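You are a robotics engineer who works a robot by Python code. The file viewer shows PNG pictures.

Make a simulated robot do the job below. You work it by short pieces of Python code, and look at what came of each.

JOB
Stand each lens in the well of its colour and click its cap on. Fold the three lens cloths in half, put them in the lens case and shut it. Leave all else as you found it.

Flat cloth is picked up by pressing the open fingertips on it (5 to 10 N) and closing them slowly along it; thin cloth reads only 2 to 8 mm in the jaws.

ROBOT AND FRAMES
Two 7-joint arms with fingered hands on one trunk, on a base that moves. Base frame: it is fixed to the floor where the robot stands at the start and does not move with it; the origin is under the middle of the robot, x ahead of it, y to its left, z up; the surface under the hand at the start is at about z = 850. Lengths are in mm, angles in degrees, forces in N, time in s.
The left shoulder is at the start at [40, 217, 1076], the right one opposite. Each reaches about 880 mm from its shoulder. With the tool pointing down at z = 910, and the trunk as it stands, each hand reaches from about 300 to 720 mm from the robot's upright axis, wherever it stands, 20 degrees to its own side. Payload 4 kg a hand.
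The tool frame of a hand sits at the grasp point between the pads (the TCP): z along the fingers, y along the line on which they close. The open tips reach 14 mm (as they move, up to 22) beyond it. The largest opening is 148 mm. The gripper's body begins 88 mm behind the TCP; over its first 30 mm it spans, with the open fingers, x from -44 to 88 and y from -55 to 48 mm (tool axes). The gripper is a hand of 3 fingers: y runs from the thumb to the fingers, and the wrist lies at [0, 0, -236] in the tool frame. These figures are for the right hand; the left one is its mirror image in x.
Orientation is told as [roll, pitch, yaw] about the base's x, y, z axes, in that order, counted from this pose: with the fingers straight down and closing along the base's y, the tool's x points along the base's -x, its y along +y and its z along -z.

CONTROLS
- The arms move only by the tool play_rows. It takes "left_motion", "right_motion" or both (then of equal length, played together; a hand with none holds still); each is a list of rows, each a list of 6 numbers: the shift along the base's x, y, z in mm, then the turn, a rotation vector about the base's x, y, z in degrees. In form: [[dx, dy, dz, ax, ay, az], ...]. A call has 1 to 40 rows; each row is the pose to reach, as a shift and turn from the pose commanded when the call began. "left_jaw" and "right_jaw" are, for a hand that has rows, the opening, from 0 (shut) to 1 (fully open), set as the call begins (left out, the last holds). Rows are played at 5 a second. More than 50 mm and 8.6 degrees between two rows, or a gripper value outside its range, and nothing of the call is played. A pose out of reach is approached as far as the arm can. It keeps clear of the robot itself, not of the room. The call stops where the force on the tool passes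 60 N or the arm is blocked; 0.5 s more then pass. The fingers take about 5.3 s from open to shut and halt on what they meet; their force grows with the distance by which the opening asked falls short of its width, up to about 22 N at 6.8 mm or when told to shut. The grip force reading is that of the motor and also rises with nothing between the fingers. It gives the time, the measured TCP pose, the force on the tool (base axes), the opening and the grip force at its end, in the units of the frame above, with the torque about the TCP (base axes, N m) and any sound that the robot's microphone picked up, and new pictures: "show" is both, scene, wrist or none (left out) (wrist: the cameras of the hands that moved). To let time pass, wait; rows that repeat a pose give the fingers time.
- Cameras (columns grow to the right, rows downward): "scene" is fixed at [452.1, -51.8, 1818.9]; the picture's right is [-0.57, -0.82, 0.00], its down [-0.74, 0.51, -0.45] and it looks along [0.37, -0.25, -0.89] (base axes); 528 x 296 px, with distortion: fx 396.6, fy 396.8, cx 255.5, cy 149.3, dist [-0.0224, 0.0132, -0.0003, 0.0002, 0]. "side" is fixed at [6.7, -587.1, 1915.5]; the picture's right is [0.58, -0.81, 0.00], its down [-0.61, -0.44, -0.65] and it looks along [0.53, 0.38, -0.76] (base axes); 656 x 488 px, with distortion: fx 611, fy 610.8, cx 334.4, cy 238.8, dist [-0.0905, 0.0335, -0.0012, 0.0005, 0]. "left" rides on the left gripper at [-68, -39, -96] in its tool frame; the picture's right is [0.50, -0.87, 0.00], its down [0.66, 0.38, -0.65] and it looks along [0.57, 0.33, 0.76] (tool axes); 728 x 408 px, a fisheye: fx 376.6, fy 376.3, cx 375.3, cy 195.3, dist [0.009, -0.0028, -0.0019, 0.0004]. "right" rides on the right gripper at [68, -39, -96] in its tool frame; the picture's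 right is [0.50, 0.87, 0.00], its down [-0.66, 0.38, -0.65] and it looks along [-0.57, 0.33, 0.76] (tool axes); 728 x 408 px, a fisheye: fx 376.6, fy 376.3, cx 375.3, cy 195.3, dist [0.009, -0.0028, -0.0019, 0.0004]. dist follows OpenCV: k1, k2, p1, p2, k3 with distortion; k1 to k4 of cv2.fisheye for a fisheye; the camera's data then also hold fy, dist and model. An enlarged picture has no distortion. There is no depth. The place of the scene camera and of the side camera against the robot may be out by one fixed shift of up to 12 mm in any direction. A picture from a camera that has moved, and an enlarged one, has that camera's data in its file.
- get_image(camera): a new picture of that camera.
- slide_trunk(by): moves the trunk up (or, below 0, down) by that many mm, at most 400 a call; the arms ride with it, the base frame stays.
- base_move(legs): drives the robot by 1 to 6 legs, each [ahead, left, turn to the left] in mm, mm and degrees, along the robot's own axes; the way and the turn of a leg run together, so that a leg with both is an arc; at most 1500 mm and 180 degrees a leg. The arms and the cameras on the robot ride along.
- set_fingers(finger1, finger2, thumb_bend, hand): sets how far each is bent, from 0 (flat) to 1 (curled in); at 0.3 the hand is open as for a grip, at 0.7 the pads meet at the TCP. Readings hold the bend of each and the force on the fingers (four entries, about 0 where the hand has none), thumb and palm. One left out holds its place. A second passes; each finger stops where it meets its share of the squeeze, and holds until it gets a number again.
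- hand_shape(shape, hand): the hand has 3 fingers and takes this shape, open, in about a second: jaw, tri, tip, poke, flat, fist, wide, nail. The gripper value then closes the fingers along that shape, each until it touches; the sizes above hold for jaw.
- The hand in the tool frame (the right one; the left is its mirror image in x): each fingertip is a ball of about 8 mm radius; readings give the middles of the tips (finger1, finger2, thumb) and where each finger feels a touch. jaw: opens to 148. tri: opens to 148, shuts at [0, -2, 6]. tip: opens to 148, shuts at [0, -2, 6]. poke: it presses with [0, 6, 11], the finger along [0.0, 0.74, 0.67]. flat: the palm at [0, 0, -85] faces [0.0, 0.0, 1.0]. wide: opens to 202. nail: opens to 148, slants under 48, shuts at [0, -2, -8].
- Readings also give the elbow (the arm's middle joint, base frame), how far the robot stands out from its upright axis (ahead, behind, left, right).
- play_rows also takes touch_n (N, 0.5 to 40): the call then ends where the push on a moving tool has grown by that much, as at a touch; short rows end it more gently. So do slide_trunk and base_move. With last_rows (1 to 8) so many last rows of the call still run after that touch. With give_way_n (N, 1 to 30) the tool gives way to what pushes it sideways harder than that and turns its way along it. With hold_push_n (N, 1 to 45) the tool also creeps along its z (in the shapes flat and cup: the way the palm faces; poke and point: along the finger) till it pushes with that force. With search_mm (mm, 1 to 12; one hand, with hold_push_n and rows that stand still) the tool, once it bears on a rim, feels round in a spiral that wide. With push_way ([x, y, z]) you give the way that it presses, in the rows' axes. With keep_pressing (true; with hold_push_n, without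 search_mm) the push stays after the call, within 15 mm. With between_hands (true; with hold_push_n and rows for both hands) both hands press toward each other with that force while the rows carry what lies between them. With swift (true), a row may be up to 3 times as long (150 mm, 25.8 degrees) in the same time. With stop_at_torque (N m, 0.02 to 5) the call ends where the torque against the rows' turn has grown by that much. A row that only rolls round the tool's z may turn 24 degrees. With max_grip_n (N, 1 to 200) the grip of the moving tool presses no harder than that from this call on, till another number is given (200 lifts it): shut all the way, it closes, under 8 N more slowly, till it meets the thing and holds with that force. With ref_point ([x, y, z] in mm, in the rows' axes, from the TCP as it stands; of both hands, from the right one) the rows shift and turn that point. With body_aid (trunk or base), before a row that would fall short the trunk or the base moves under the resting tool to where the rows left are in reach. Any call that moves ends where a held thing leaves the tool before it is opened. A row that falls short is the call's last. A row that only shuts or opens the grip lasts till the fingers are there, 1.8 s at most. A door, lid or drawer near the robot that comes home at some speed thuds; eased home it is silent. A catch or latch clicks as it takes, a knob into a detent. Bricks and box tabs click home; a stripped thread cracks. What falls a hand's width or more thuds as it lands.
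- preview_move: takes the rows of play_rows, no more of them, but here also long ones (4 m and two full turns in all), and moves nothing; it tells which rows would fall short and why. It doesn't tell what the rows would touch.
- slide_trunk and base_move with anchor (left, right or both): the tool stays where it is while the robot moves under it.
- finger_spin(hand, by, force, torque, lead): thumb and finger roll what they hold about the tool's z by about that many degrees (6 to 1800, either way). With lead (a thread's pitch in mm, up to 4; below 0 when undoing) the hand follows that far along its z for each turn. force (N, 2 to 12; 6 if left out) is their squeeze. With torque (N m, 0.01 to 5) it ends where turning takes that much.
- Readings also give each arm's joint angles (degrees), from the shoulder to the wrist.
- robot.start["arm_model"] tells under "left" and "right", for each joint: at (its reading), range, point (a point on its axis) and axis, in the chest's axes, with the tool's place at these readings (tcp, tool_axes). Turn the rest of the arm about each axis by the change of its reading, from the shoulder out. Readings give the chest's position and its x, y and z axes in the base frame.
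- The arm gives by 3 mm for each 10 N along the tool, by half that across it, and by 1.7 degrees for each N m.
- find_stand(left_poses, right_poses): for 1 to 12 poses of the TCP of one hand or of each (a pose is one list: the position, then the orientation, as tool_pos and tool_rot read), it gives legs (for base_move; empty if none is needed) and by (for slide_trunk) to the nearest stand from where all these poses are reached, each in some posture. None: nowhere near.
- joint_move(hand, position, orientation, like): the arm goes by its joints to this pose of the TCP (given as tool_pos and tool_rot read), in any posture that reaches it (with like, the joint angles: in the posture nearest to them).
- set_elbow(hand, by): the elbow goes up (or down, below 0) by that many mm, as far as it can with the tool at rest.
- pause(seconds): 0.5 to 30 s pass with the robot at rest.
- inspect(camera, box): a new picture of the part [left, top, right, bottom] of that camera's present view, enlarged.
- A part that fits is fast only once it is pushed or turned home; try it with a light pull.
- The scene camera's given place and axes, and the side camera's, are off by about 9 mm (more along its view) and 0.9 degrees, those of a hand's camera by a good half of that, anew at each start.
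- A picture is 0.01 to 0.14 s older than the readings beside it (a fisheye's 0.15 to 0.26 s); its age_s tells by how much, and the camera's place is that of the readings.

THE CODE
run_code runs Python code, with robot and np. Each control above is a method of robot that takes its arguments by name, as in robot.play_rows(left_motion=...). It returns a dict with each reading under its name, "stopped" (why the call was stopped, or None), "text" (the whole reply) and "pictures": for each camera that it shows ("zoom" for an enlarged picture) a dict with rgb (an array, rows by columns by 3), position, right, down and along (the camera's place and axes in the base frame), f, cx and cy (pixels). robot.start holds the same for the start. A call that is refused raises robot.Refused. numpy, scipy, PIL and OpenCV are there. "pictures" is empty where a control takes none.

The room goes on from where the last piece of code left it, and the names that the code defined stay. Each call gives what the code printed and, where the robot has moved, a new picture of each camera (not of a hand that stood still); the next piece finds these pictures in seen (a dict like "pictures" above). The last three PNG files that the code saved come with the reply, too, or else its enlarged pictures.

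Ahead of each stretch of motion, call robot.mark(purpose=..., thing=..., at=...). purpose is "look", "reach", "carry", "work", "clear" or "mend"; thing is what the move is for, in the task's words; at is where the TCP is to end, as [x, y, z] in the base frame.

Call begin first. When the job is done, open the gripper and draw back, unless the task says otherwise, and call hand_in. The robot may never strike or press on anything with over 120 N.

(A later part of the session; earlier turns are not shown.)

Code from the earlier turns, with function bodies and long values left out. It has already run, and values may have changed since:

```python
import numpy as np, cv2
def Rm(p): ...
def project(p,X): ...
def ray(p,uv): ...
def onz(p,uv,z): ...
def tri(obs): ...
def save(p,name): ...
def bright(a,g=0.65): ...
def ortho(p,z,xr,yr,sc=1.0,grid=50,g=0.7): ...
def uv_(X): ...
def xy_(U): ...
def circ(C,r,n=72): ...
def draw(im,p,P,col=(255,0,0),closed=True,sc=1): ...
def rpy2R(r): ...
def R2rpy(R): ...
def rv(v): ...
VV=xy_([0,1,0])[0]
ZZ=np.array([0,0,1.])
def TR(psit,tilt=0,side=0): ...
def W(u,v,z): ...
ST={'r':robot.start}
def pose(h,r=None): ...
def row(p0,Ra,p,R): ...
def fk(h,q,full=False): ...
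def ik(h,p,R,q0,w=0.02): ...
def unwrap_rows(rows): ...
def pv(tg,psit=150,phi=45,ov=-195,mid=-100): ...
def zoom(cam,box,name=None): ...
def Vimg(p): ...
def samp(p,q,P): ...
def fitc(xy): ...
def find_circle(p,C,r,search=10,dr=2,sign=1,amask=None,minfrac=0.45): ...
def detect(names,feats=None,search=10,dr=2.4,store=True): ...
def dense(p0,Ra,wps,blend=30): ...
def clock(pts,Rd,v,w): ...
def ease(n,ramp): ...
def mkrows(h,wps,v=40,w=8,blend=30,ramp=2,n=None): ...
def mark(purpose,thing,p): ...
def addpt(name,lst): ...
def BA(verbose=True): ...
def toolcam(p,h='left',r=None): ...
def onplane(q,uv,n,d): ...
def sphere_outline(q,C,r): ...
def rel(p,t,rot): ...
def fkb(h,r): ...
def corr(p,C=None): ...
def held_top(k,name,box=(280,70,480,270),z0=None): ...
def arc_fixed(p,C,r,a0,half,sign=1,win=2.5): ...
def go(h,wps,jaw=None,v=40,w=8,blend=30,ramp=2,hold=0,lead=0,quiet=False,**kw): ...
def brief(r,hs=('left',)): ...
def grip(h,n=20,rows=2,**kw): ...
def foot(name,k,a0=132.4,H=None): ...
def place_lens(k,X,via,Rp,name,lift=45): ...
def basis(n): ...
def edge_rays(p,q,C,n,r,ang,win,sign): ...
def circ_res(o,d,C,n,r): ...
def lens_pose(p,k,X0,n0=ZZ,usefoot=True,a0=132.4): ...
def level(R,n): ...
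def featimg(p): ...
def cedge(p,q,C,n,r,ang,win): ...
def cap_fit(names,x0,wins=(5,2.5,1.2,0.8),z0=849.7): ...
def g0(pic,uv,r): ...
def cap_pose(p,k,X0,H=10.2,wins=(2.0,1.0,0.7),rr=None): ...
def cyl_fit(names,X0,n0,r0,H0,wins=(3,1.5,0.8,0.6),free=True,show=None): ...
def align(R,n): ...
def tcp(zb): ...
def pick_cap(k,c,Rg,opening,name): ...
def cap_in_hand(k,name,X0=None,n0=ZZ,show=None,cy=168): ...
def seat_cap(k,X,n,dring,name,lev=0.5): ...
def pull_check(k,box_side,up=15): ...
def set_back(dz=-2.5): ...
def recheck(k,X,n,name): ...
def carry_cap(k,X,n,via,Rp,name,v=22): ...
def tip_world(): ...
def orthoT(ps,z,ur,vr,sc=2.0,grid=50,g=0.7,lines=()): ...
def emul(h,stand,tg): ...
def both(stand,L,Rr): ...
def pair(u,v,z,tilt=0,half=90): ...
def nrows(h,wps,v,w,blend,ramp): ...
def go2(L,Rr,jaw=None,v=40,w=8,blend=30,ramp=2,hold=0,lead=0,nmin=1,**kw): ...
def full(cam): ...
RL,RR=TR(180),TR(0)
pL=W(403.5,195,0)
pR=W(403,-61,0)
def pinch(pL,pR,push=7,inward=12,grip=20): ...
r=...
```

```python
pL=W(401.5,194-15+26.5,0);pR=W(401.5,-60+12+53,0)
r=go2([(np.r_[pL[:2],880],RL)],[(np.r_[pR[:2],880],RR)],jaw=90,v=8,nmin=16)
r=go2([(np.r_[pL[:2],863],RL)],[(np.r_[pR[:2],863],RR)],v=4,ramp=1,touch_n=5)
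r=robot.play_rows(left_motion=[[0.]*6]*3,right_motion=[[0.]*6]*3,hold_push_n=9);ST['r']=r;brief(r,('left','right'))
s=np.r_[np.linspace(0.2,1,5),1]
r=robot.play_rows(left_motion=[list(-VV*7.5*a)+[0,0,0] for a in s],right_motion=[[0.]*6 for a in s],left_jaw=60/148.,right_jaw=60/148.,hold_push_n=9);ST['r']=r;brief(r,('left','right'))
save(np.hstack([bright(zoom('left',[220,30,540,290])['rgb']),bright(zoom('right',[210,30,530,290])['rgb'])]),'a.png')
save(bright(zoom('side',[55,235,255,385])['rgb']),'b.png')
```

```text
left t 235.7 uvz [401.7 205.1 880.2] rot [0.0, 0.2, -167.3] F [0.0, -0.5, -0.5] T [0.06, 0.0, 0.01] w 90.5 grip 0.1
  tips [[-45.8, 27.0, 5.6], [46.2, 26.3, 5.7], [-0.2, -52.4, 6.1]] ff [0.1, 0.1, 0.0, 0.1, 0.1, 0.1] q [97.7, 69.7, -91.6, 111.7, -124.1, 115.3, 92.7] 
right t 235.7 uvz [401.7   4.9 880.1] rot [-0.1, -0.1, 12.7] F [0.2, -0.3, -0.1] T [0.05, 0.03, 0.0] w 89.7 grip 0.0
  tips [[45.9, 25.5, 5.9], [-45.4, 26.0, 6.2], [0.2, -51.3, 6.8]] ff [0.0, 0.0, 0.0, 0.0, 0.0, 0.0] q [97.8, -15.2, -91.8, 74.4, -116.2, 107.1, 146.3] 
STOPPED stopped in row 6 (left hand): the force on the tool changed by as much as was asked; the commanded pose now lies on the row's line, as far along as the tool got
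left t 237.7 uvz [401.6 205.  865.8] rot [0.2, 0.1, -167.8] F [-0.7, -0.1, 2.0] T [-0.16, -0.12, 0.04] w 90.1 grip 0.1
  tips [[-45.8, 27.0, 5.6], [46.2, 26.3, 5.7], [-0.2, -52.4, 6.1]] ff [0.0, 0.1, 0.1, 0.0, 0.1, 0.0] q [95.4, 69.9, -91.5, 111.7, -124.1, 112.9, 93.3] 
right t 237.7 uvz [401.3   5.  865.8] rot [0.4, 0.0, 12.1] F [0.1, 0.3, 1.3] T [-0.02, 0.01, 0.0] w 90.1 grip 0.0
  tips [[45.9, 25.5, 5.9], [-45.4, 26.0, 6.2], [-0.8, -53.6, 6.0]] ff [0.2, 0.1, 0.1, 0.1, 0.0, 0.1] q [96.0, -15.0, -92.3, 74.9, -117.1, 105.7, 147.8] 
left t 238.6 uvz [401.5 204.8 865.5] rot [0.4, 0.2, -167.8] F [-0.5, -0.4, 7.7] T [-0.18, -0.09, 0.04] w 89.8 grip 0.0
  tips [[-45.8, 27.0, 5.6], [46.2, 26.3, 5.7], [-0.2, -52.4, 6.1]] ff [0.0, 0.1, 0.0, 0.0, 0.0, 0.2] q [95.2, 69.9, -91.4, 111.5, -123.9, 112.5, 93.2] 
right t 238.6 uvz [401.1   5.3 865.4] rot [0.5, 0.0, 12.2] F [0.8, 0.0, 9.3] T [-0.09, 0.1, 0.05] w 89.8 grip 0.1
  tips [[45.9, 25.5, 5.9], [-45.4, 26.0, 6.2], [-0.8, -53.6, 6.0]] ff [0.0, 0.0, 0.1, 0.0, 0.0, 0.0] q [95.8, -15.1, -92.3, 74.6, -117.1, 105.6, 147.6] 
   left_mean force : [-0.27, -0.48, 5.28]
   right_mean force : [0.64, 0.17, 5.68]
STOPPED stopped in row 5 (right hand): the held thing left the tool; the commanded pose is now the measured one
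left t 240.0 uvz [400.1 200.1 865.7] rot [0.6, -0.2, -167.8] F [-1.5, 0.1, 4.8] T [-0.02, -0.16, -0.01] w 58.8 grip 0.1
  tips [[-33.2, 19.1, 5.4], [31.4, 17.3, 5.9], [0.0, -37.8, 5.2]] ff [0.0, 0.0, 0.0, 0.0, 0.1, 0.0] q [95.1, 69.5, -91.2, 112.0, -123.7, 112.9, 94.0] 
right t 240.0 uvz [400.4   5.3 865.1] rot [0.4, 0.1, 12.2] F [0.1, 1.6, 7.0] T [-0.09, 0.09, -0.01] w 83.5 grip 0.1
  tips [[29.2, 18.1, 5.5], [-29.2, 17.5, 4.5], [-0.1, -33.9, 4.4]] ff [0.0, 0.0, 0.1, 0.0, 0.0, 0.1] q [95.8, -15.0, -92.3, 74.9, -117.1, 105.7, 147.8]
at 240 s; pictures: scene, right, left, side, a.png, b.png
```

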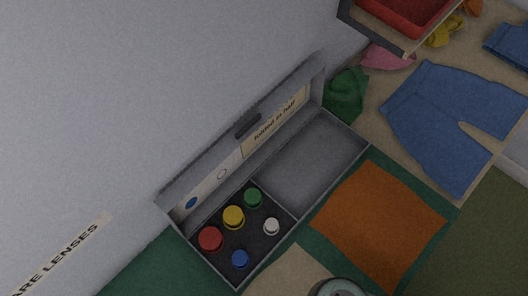

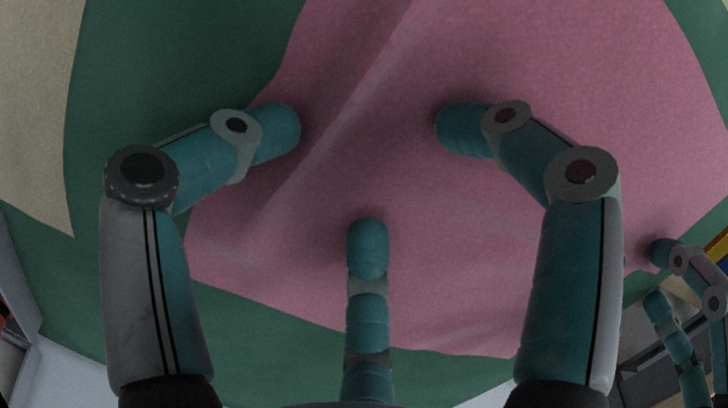

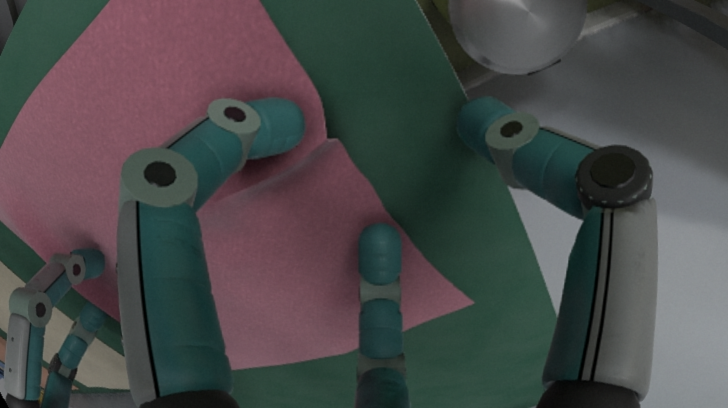

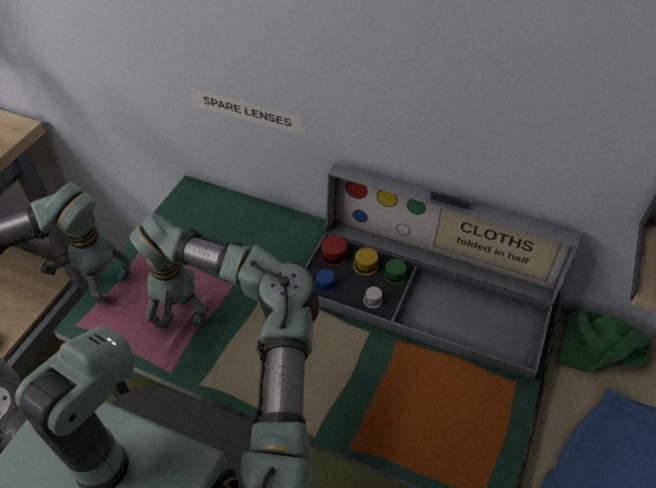

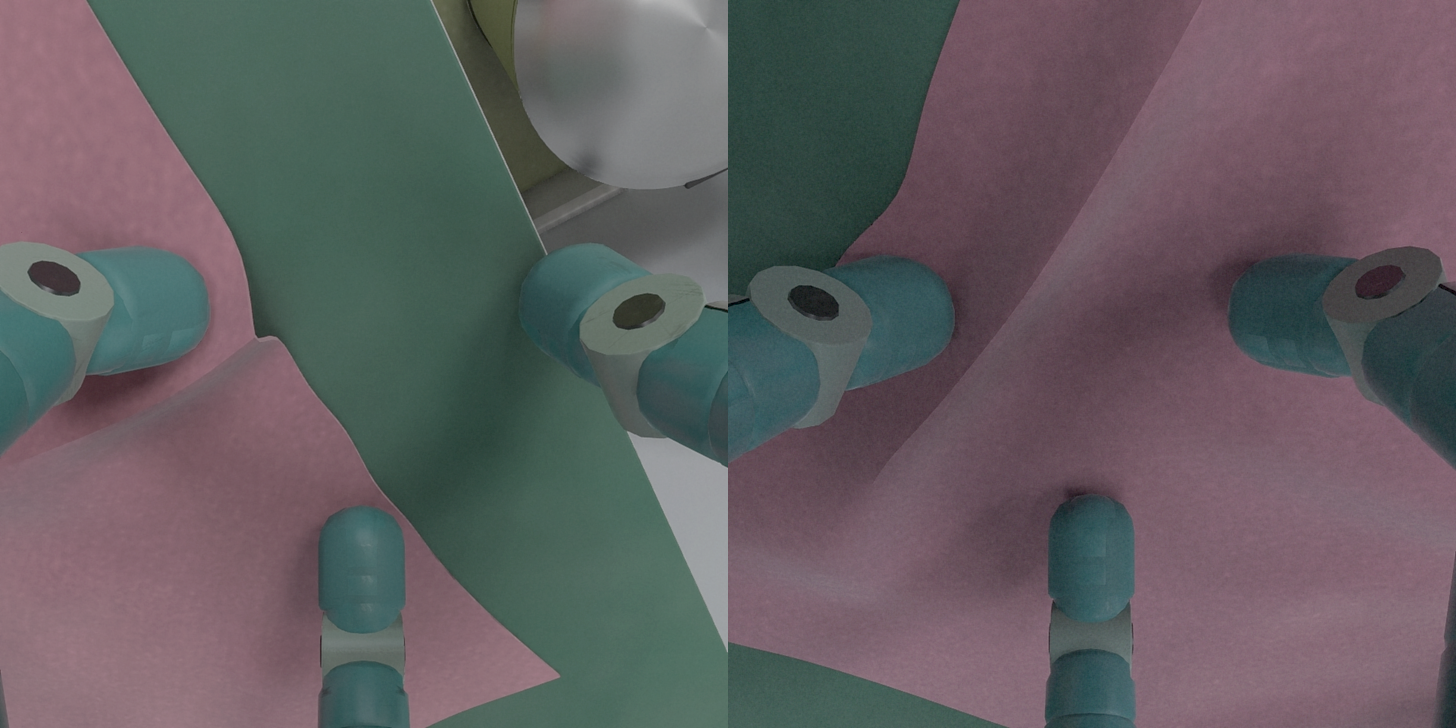

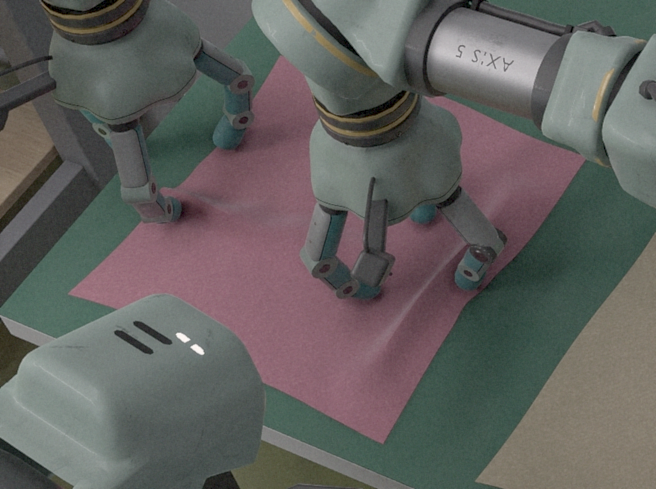

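```python
import inspect as _i
r=ST['r']
print(r['text'])
full('left'); full('right'); full('side')
```

```text
time: 240.0
left_tool_pos: [347.8, 281.3, 865.7]
left_tool_rot: [0.6, -0.2, -167.8]
left_contact_force: [-1.5, 0.1, 4.8]
left_ft_torque: [-0.02, -0.16, -0.01]
left_gripper_width: 58.8
left_finger_force: 0.1
left_shape: jaw
left_bend: [0.54, 0.55, 0.54]
left_finger forces: [0.0, 0.0, 0.0, 0.0, 0.1, 0.0]
left_fingertips: [[-33.2, 19.1, 5.4], [31.4, 17.3, 5.9], [0.0, -37.8, 5.2]]
left_joint angles: [95.1, 69.5, -91.2, 112.0, -123.7, 112.9, 94.0]
left_elbow: [88.0, 388.0, 1090.0]
right_tool_pos: [389.9, 91.2, 865.1]
right_tool_rot: [0.4, 0.1, 12.2]
right_contact_force: [0.1, 1.6, 7.0]
right_ft_torque: [-0.09, 0.09, -0.01]
right_gripper_width: 83.5
right_finger_force: 0.1
right_shape: jaw
right_bend: [0.56, 0.56, 0.55]
right_finger forces: [0.0, 0.0, 0.1, 0.0, 0.0, 0.1]
right_fingertips: [[29.2, 18.1, 5.5], [-29.2, 17.5, 4.5], [-0.1, -33.9, 4.4]]
right_joint angles: [95.8, -15.0, -92.3, 74.9, -117.1, 105.7, 147.8]
right_elbow: [423.0, -191.0, 1111.0]
left joints allow a turn about the tool's z of: [270.0, -80.0]
right joints allow a turn about the tool's z of: [50.0, -320.0]
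trunk travel left (down, up): [-246.0, 259.0]
robot x, y, heading: [27.2, -188.0, 13.7]
stands out: [490.0, 280.0, 620.0, 280.0]
chest position: [31.1, -188.1, 1076.0]
chest axes: [[0.9713, 0.2379, -0.0031], [-0.2379, 0.9713, -0.0024], [0.0024, 0.003, 1.0]]
stopped in row 5 (right hand): the held thing left the tool; the commanded pose is now the measured one
at 240 s; pictures: none, as the robot has not moved
```

```python
from PIL import Image
for c in ('left','right','side'):
    p=full(c); Image.fromarray(p['rgb']).resize((p['rgb'].shape[1]*2,p['rgb'].shape[0]*2),Image.LANCZOS).save(f'/tmp/v_{c}.png')
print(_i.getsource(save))
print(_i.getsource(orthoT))
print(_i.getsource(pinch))
```

```text
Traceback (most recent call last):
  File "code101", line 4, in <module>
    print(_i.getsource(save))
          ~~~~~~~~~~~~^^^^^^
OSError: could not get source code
at 240 s; pictures: v_left.png, v_right.png, v_side.png
```

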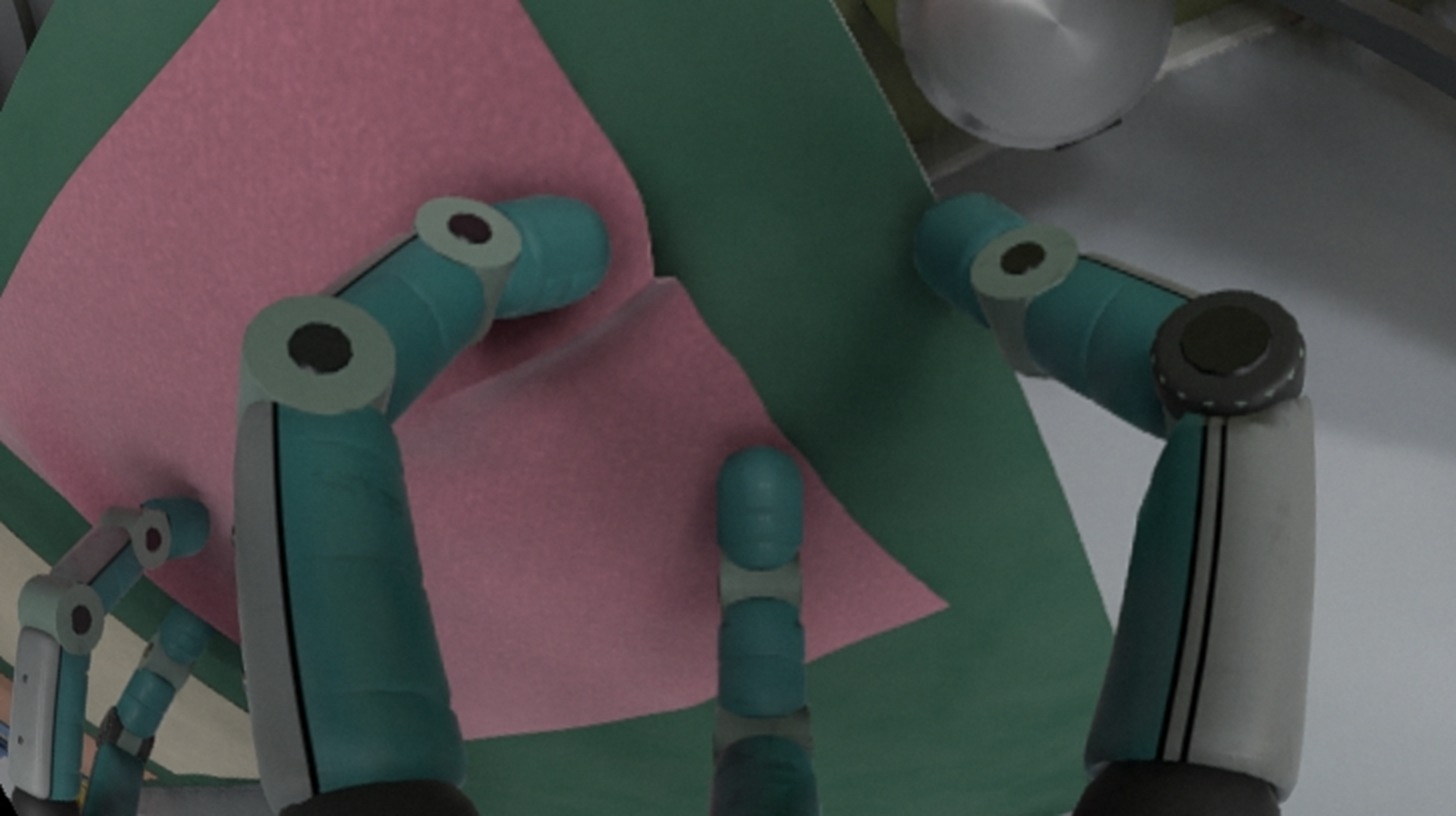

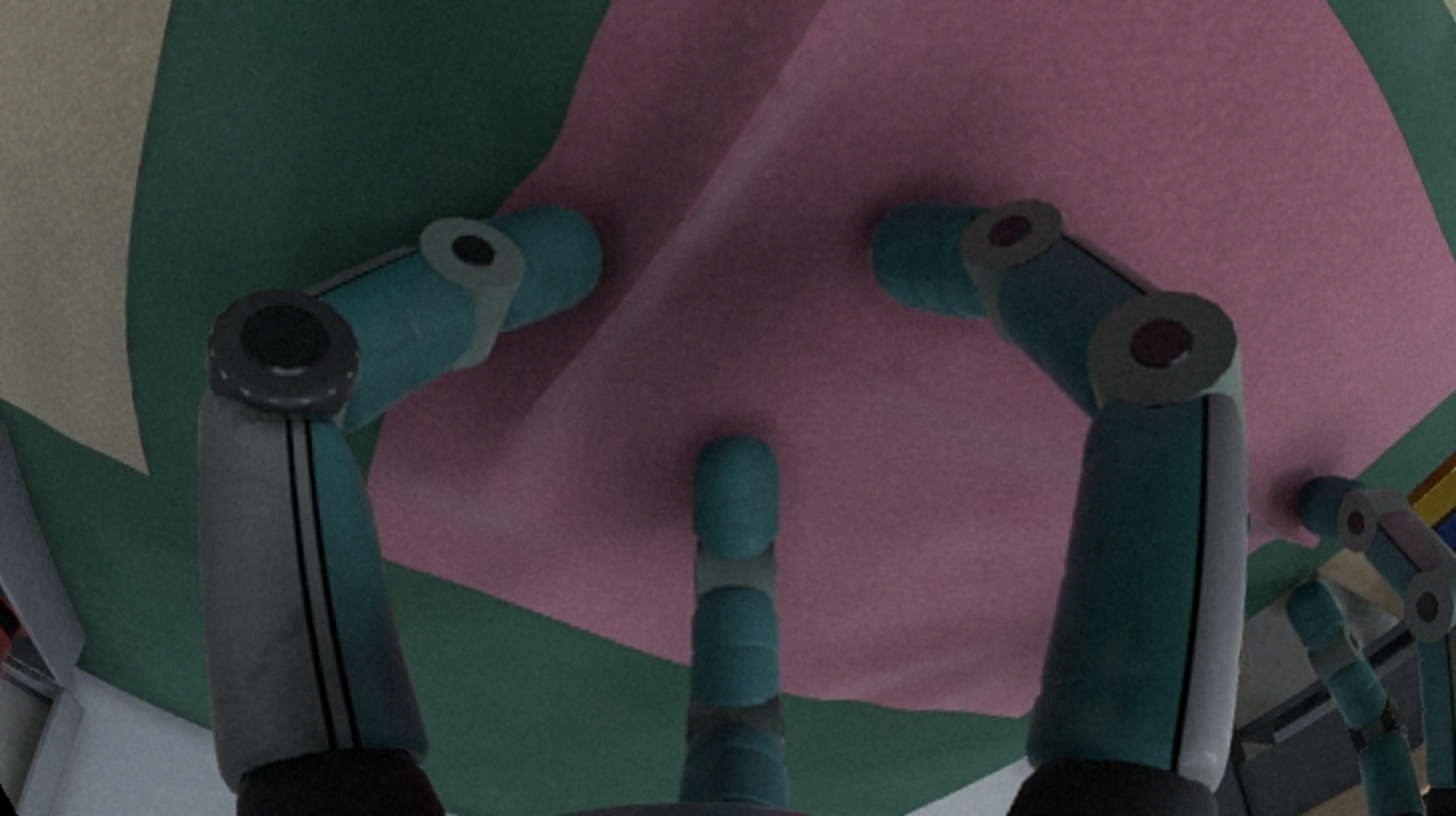

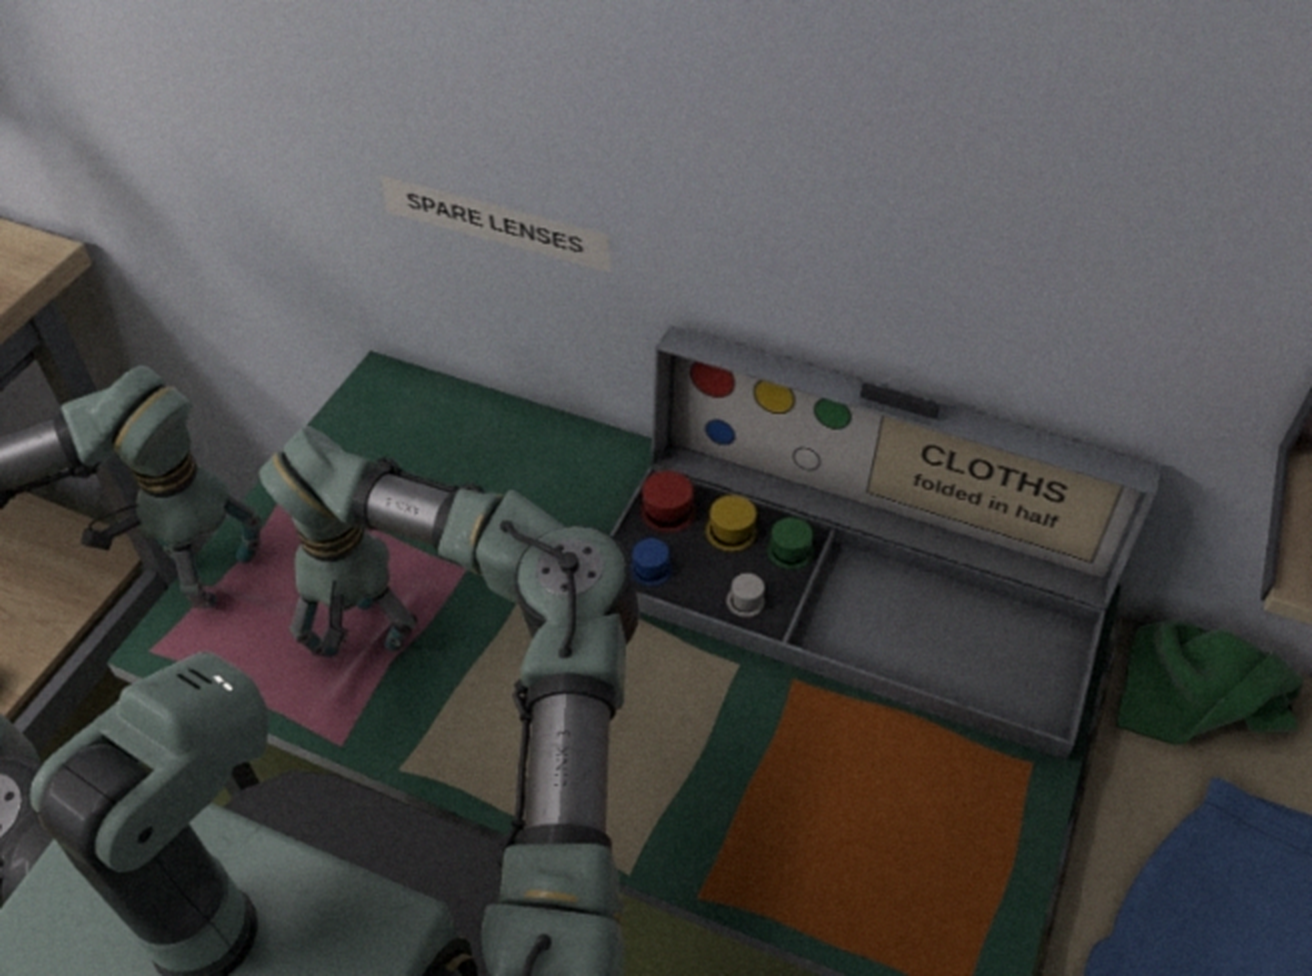

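```python
p,R=pose('left')
tgt=p-VV*14
mark('reach','pink lens cloth',tgt)
n=10
rows=[list(-VV*14*min(1,(i+1)/n))+[0,0,0] for i in range(n+5)]
r=robot.play_rows(left_motion=rows,left_jaw=0.0,max_grip_n=10,hold_push_n=8);ST['r']=r;brief(r,('left',))
def big(c,name=None):
    p=full(c); Image.fromarray(p['rgb']).resize((p['rgb'].shape[1]*2,p['rgb'].shape[0]*2),Image.LANCZOS).save(f'/tmp/{name or "v_"+c}.png'); return p
big('left')
```

```text
left t 243.6 uvz [401.4 185.5 864.2] rot [0.6, 0.0, -167.8] F [0.3, -0.1, 7.4] T [-0.05, -0.1, 0.04] w 4.3 grip 10.0
  tips [[-13.2, 7.5, 4.3], [10.0, 5.0, 4.0], [0.0, 0.1, 4.2]] ff [0.0, 0.0, 0.1, 0.1, 0.0, 0.0] q [94.3, 68.2, -90.5, 113.2, -123.8, 112.5, 96.8] 
   left_mean force : [0.71, 0.3, 5.4]
at 244 s; pictures: scene, left, side, v_left.png
```

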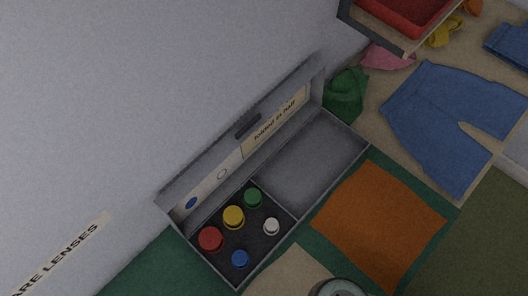

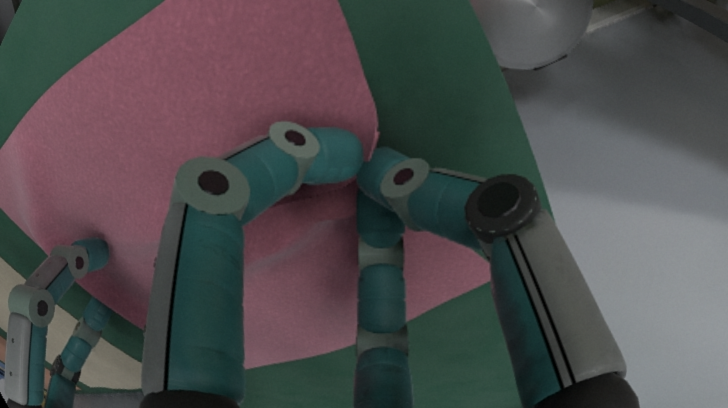

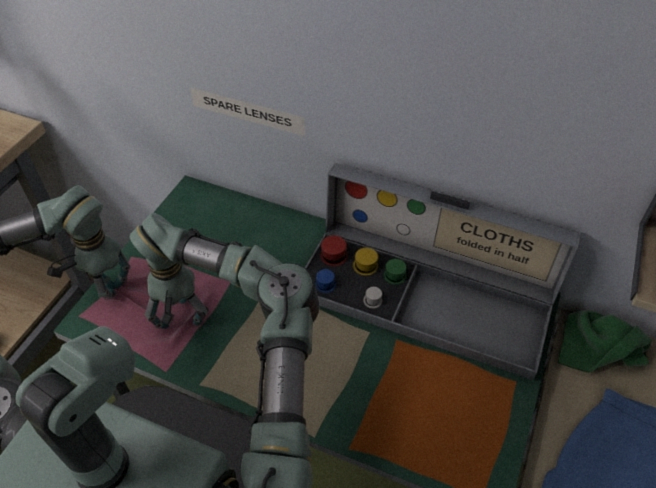

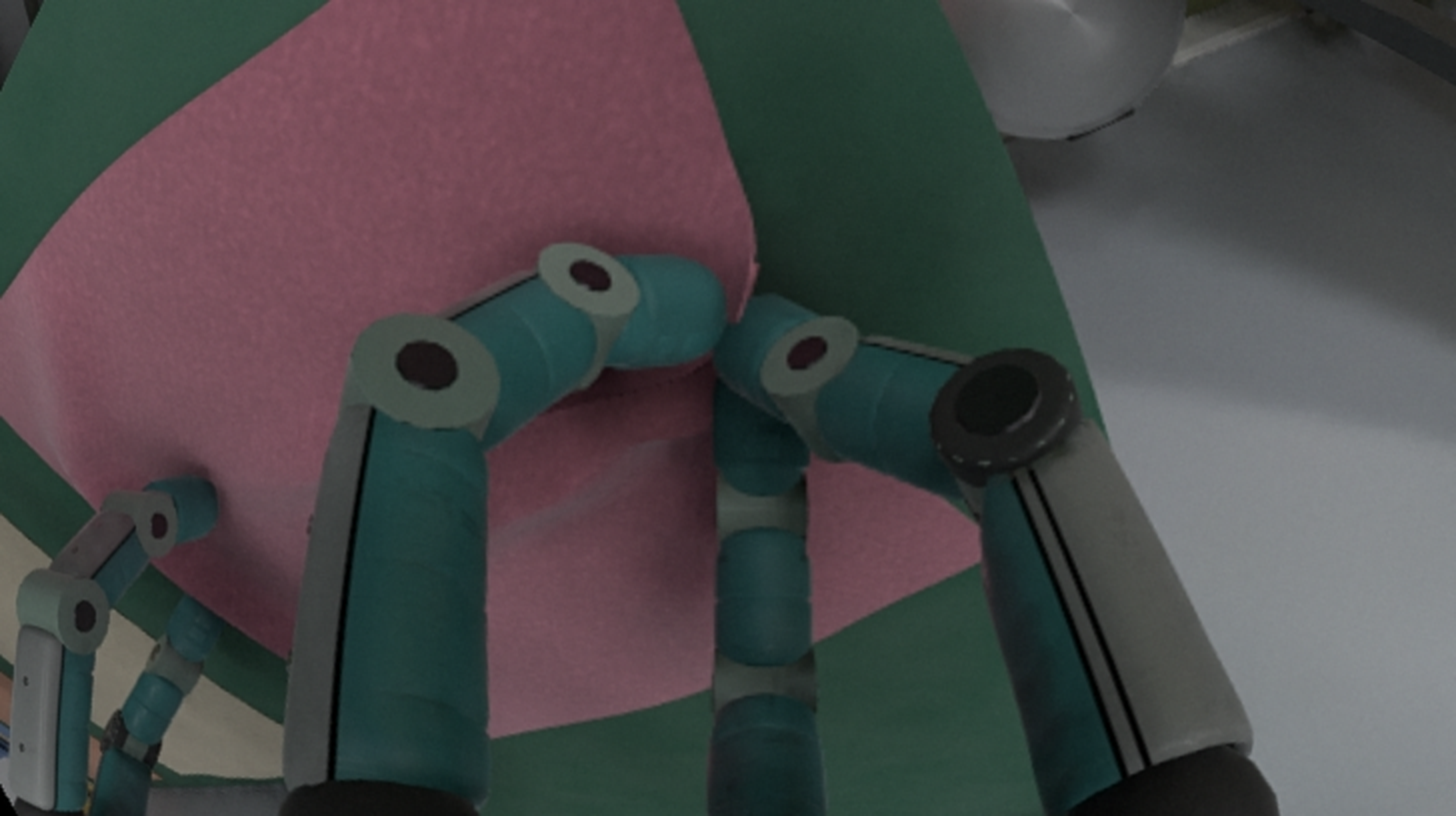

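```python
p=zoom('left',[270,90,480,290]);Image.fromarray(bright(p['rgb']) if False else p['rgb']).save('/tmp/a.png')
p=zoom('right',[600,200,728,340]);Image.fromarray(p['rgb']).save('/tmp/b.png')
p=zoom('side',[50,220,250,380]);Image.fromarray(p['rgb']).save('/tmp/c.png')
```

```text
at 244 s; pictures: a.png, b.png, c.png
```

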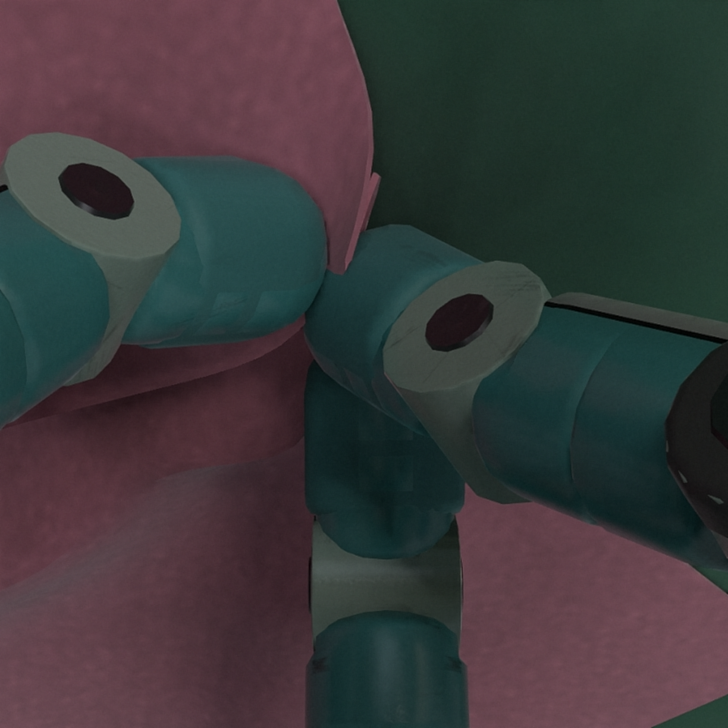

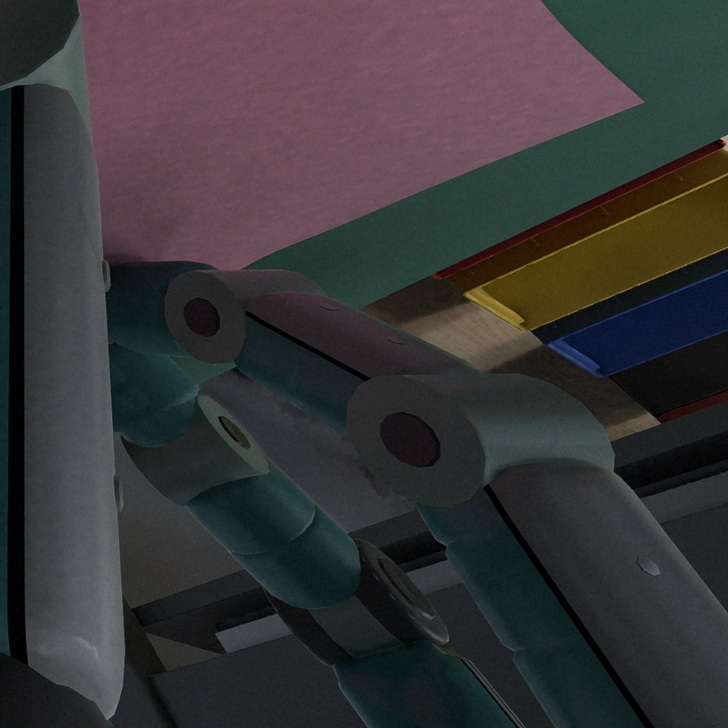

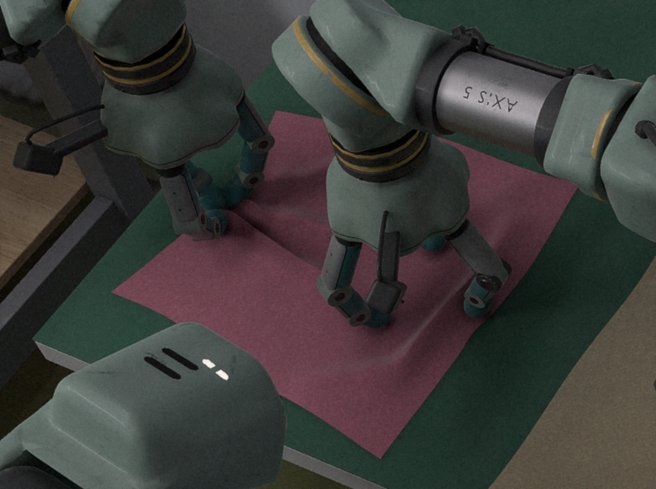

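```python
p,R=pose('left')
tgt=p+ZZ*27-VV*3
mark('carry','pink lens cloth',tgt)
r=go('left',[(tgt,RL)],v=7,hold=3)
big('left');p=zoom('side',[50,220,250,380]);Image.fromarray(p['rgb']).save('/tmp/c.png')
```

```text
left t 245.8 uvz [401.  183.3 887.9] rot [-0.1, -0.2, -167.7] F [-0.4, -0.2, -1.0] T [0.0, -0.07, 0.0] w 3.8 grip 10.0
  tips [[-13.5, 8.3, 3.7], [10.1, 6.0, 4.0], [0.0, 0.1, 4.2]] ff [0.0, 0.1, 0.0, 0.1, 0.0, 0.0] q [97.7, 67.4, -90.3, 113.3, -124.0, 117.1, 95.4] 
   left_mean force : [-0.34, -0.31, -0.79]
at 247 s; pictures: scene, left, side, v_left.png, c.png
```

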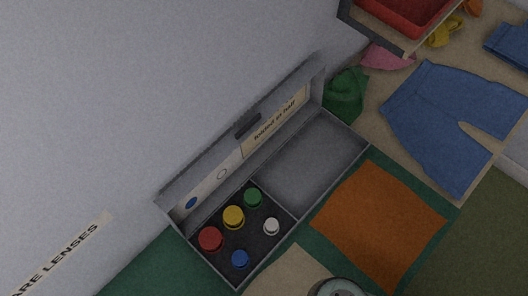

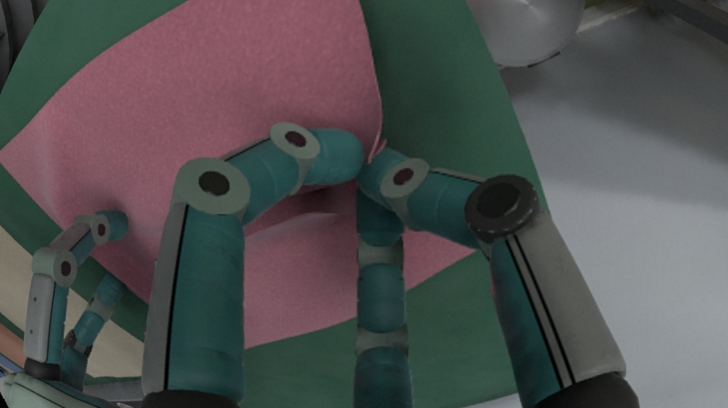

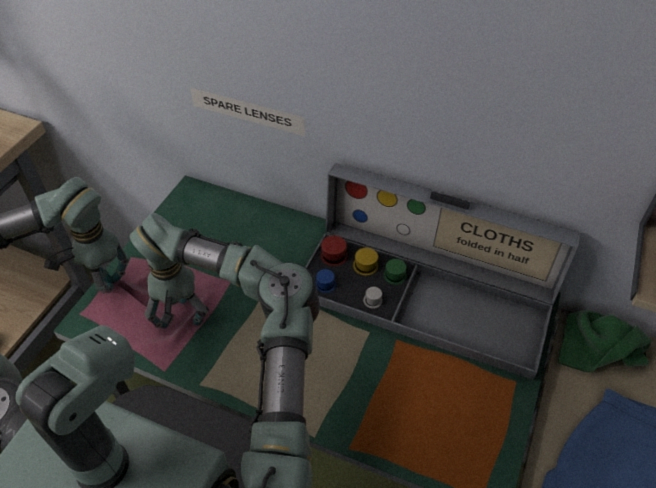

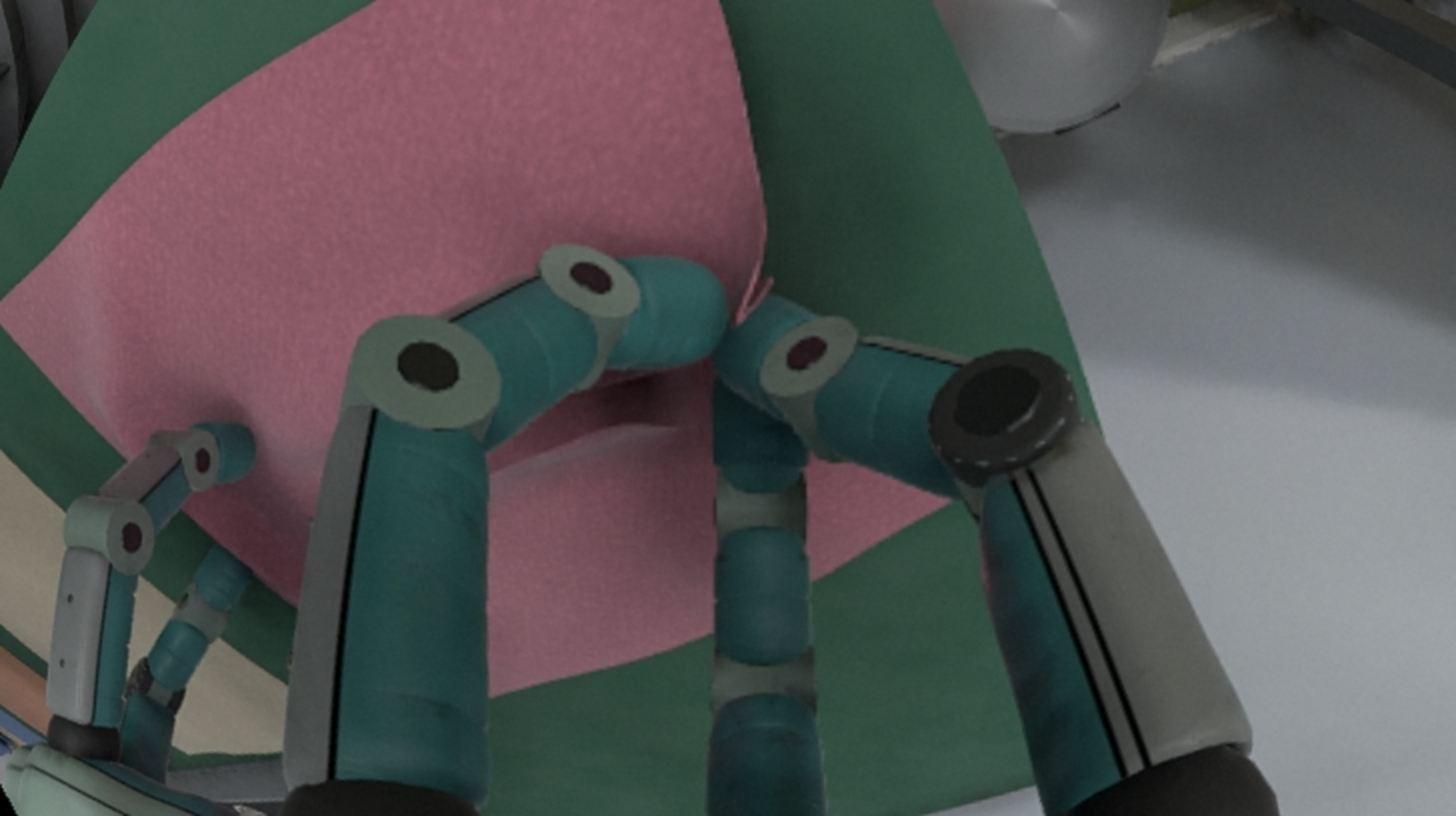

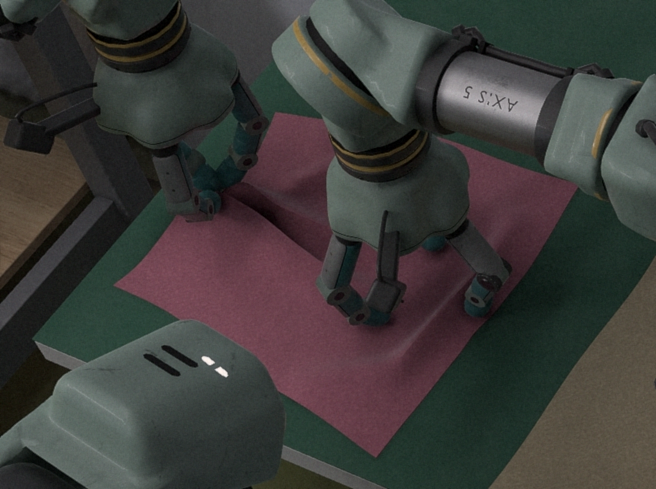

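```python
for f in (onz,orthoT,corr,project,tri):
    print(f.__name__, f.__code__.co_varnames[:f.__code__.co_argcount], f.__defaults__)
pl=full('left');ps=full('side');pr=full('right')
p=zoom('left',[200,110,460,300]);Image.fromarray(np.clip(p['rgb']*1.6,0,255).astype(np.uint8)).save('/tmp/a.png')
p=zoom('side',[75,240,185,330]);Image.fromarray(np.clip(p['rgb']*1.8,0,255).astype(np.uint8)).save('/tmp/c.png')
big('right')
```

```text
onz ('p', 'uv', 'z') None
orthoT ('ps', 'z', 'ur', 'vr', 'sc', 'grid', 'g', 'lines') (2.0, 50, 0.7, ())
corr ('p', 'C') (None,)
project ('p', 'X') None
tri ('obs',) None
at 247 s; pictures: a.png, c.png, v_right.png
```

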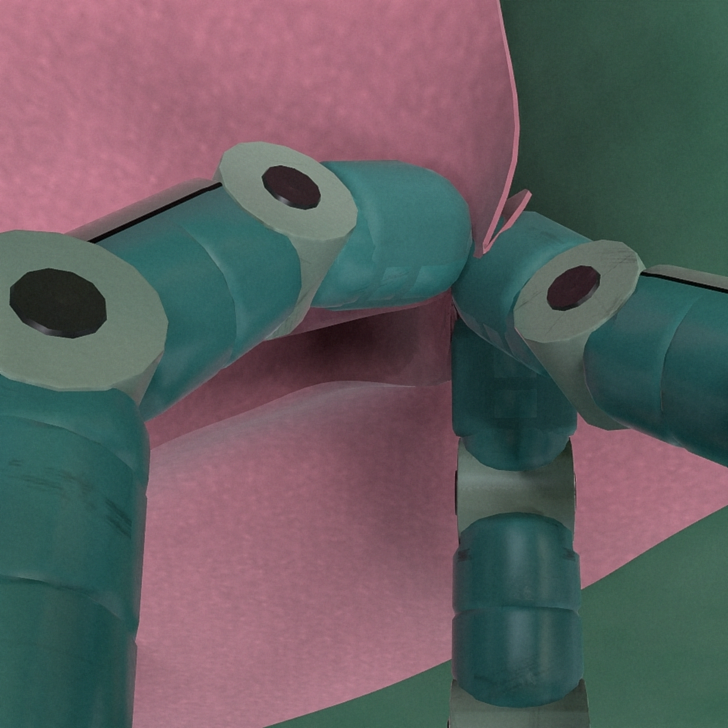

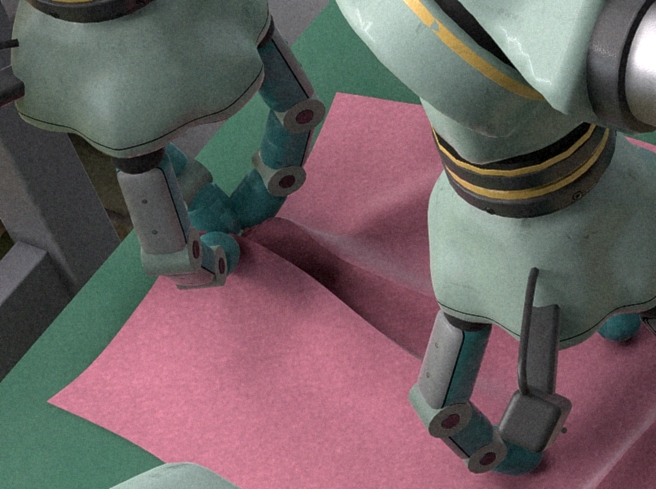

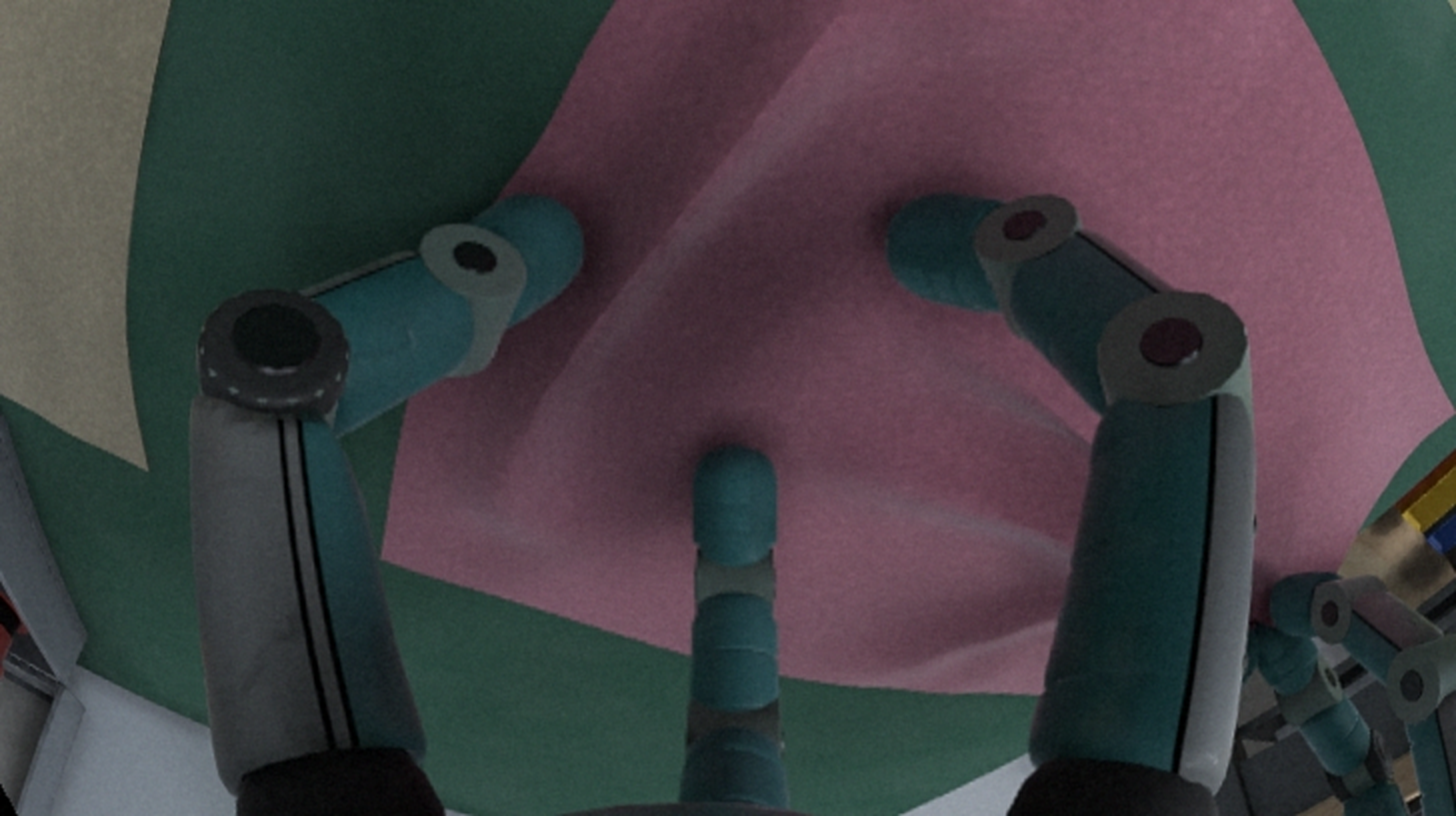

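```python
zs=zoom('side',[50,220,250,380]); zc=corr(zs)
for nm,px in dict(FL=(115,287),BL=(274,113),BR=(577,182),FR=(376,457)).items():
    print(nm, uv_(onz(zc,px,852))[0].round(1))
lc=corr(full('left'))
for nm,px in dict(BL=(475,251),FR=(0,161)).items():
    print('L',nm, uv_(onz(lc,px,852))[0].round(1))
rc=corr(full('right'))
for nm,px in dict(BR=(191,280),FL=(726,208)).items():
    print('R',nm, uv_(onz(rc,px,852))[0].round(1))
r=robot.get_image(camera='right');print(r.get('right_fingertips'))
```

```text
FL [315.3 212.6 852. ]
BL [491.  204.5 852. ]
BR [525.3 -40.3 852. ]
FR [275.9 -31.8 852. ]
L BL [493.5 191.2 852. ]
L FR [283.  -26.6 852. ]
R BR [522.7 -42.2 852. ]
R FL [318.6 210.7 852. ]
None
at 247 s; pictures: 372_zoom.png
```

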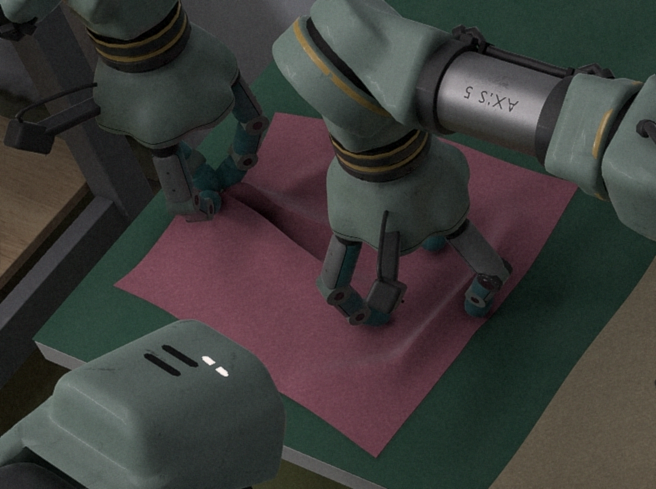

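```python
tgt=W(401,187,866.5)
mark('mend','pink lens cloth',tgt)
r=go('left',[(tgt,RL)],v=8,hold=0)
def press_rows(dL,dR,n,hold=1,lead=0):
    f=lambda d:[[0.]*6]*lead+[list(np.array(d)*min(1,(i+1)/n))+[0,0,0] for i in range(n+hold)]
    return dict(left_motion=f(dL),right_motion=f(dR))
print(r['right_fingertips'],r['right_contact_force'],r['right_gripper_width'])
a=press_rows(VV*21,-VV*8.5,15,hold=2,lead=2)
# the right hand has less far to open: it is done after 6 rows
a['right_motion']=[list(-VV*8.5*min(1,(i+1)/7))+[0,0,0] for i in range(len(a['left_motion']))]
a['left_motion']=[list(VV*21*min(1,(i+1)/16))+[0,0,0] for i in range(len(a['left_motion']))]
r=robot.play_rows(**a,left_jaw=90/148,right_jaw=90/148,hold_push_n=7);ST['r']=r;brief(r,('left','right'))
big('left');big('right');p=zoom('side',[50,220,250,380]);Image.fromarray(np.clip(p['rgb']*1.5,0,255).astype(np.uint8)).save('/tmp/c.png')
```

```text
left t 248.8 uvz [400.6 186.5 866.2] rot [0.0, 0.4, -167.7] F [-0.5, -0.4, 0.6] T [-0.01, -0.08, 0.03] w 3.6 grip 10.2
  tips [[-13.5, 8.3, 3.7], [10.1, 6.0, 4.0], [0.0, 0.1, 4.2]] ff [0.1, 0.0, 0.0, 0.0, 0.0, 0.0] q [94.3, 68.3, -90.1, 114.0, -124.6, 113.2, 97.1] 
[[32.7, 19.4, 6.5], [-32.5, 18.3, 6.0], [0.2, -37.7, 5.7]] [0.5, 1.2, 9.1] 60.1
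left t 252.9 uvz [400.5 205.8 865.7] rot [0.4, 0.3, -167.8] F [0.2, -5.0, 7.5] T [-0.2, 0.03, 0.0] w 90.0 grip 0.1
  tips [[-46.1, 25.3, 5.6], [46.0, 26.5, 6.7], [0.2, -52.9, 6.4]] ff [0.1, 0.1, 0.1, 0.0, 0.0, 0.0] q [94.3, 70.4, -90.3, 111.6, -124.3, 112.9, 92.8] 
right t 252.9 uvz [401.5  -4.7 865.1] rot [0.1, 0.0, 12.2] F [1.0, -0.4, 7.7] T [-0.36, 0.02, 0.04] w 47.2 grip 0.0
  tips [[25.1, 14.4, 4.9], [-24.6, 14.1, 5.0], [0.8, -32.5, 5.8]] ff [0.0, 0.1, 0.0, 0.1, 5.0, 0.1] q [96.0, -13.8, -92.5, 76.5, -117.1, 105.8, 148.1] [None, None, [0.0, -34.7, 13.5]]
   left_mean force : [0.36, -5.66, 7.88]
   right_mean force : [2.14, -0.64, 7.06]
at 253 s; pictures: scene, right, left, side, v_left.png, v_right.png, c.png
```

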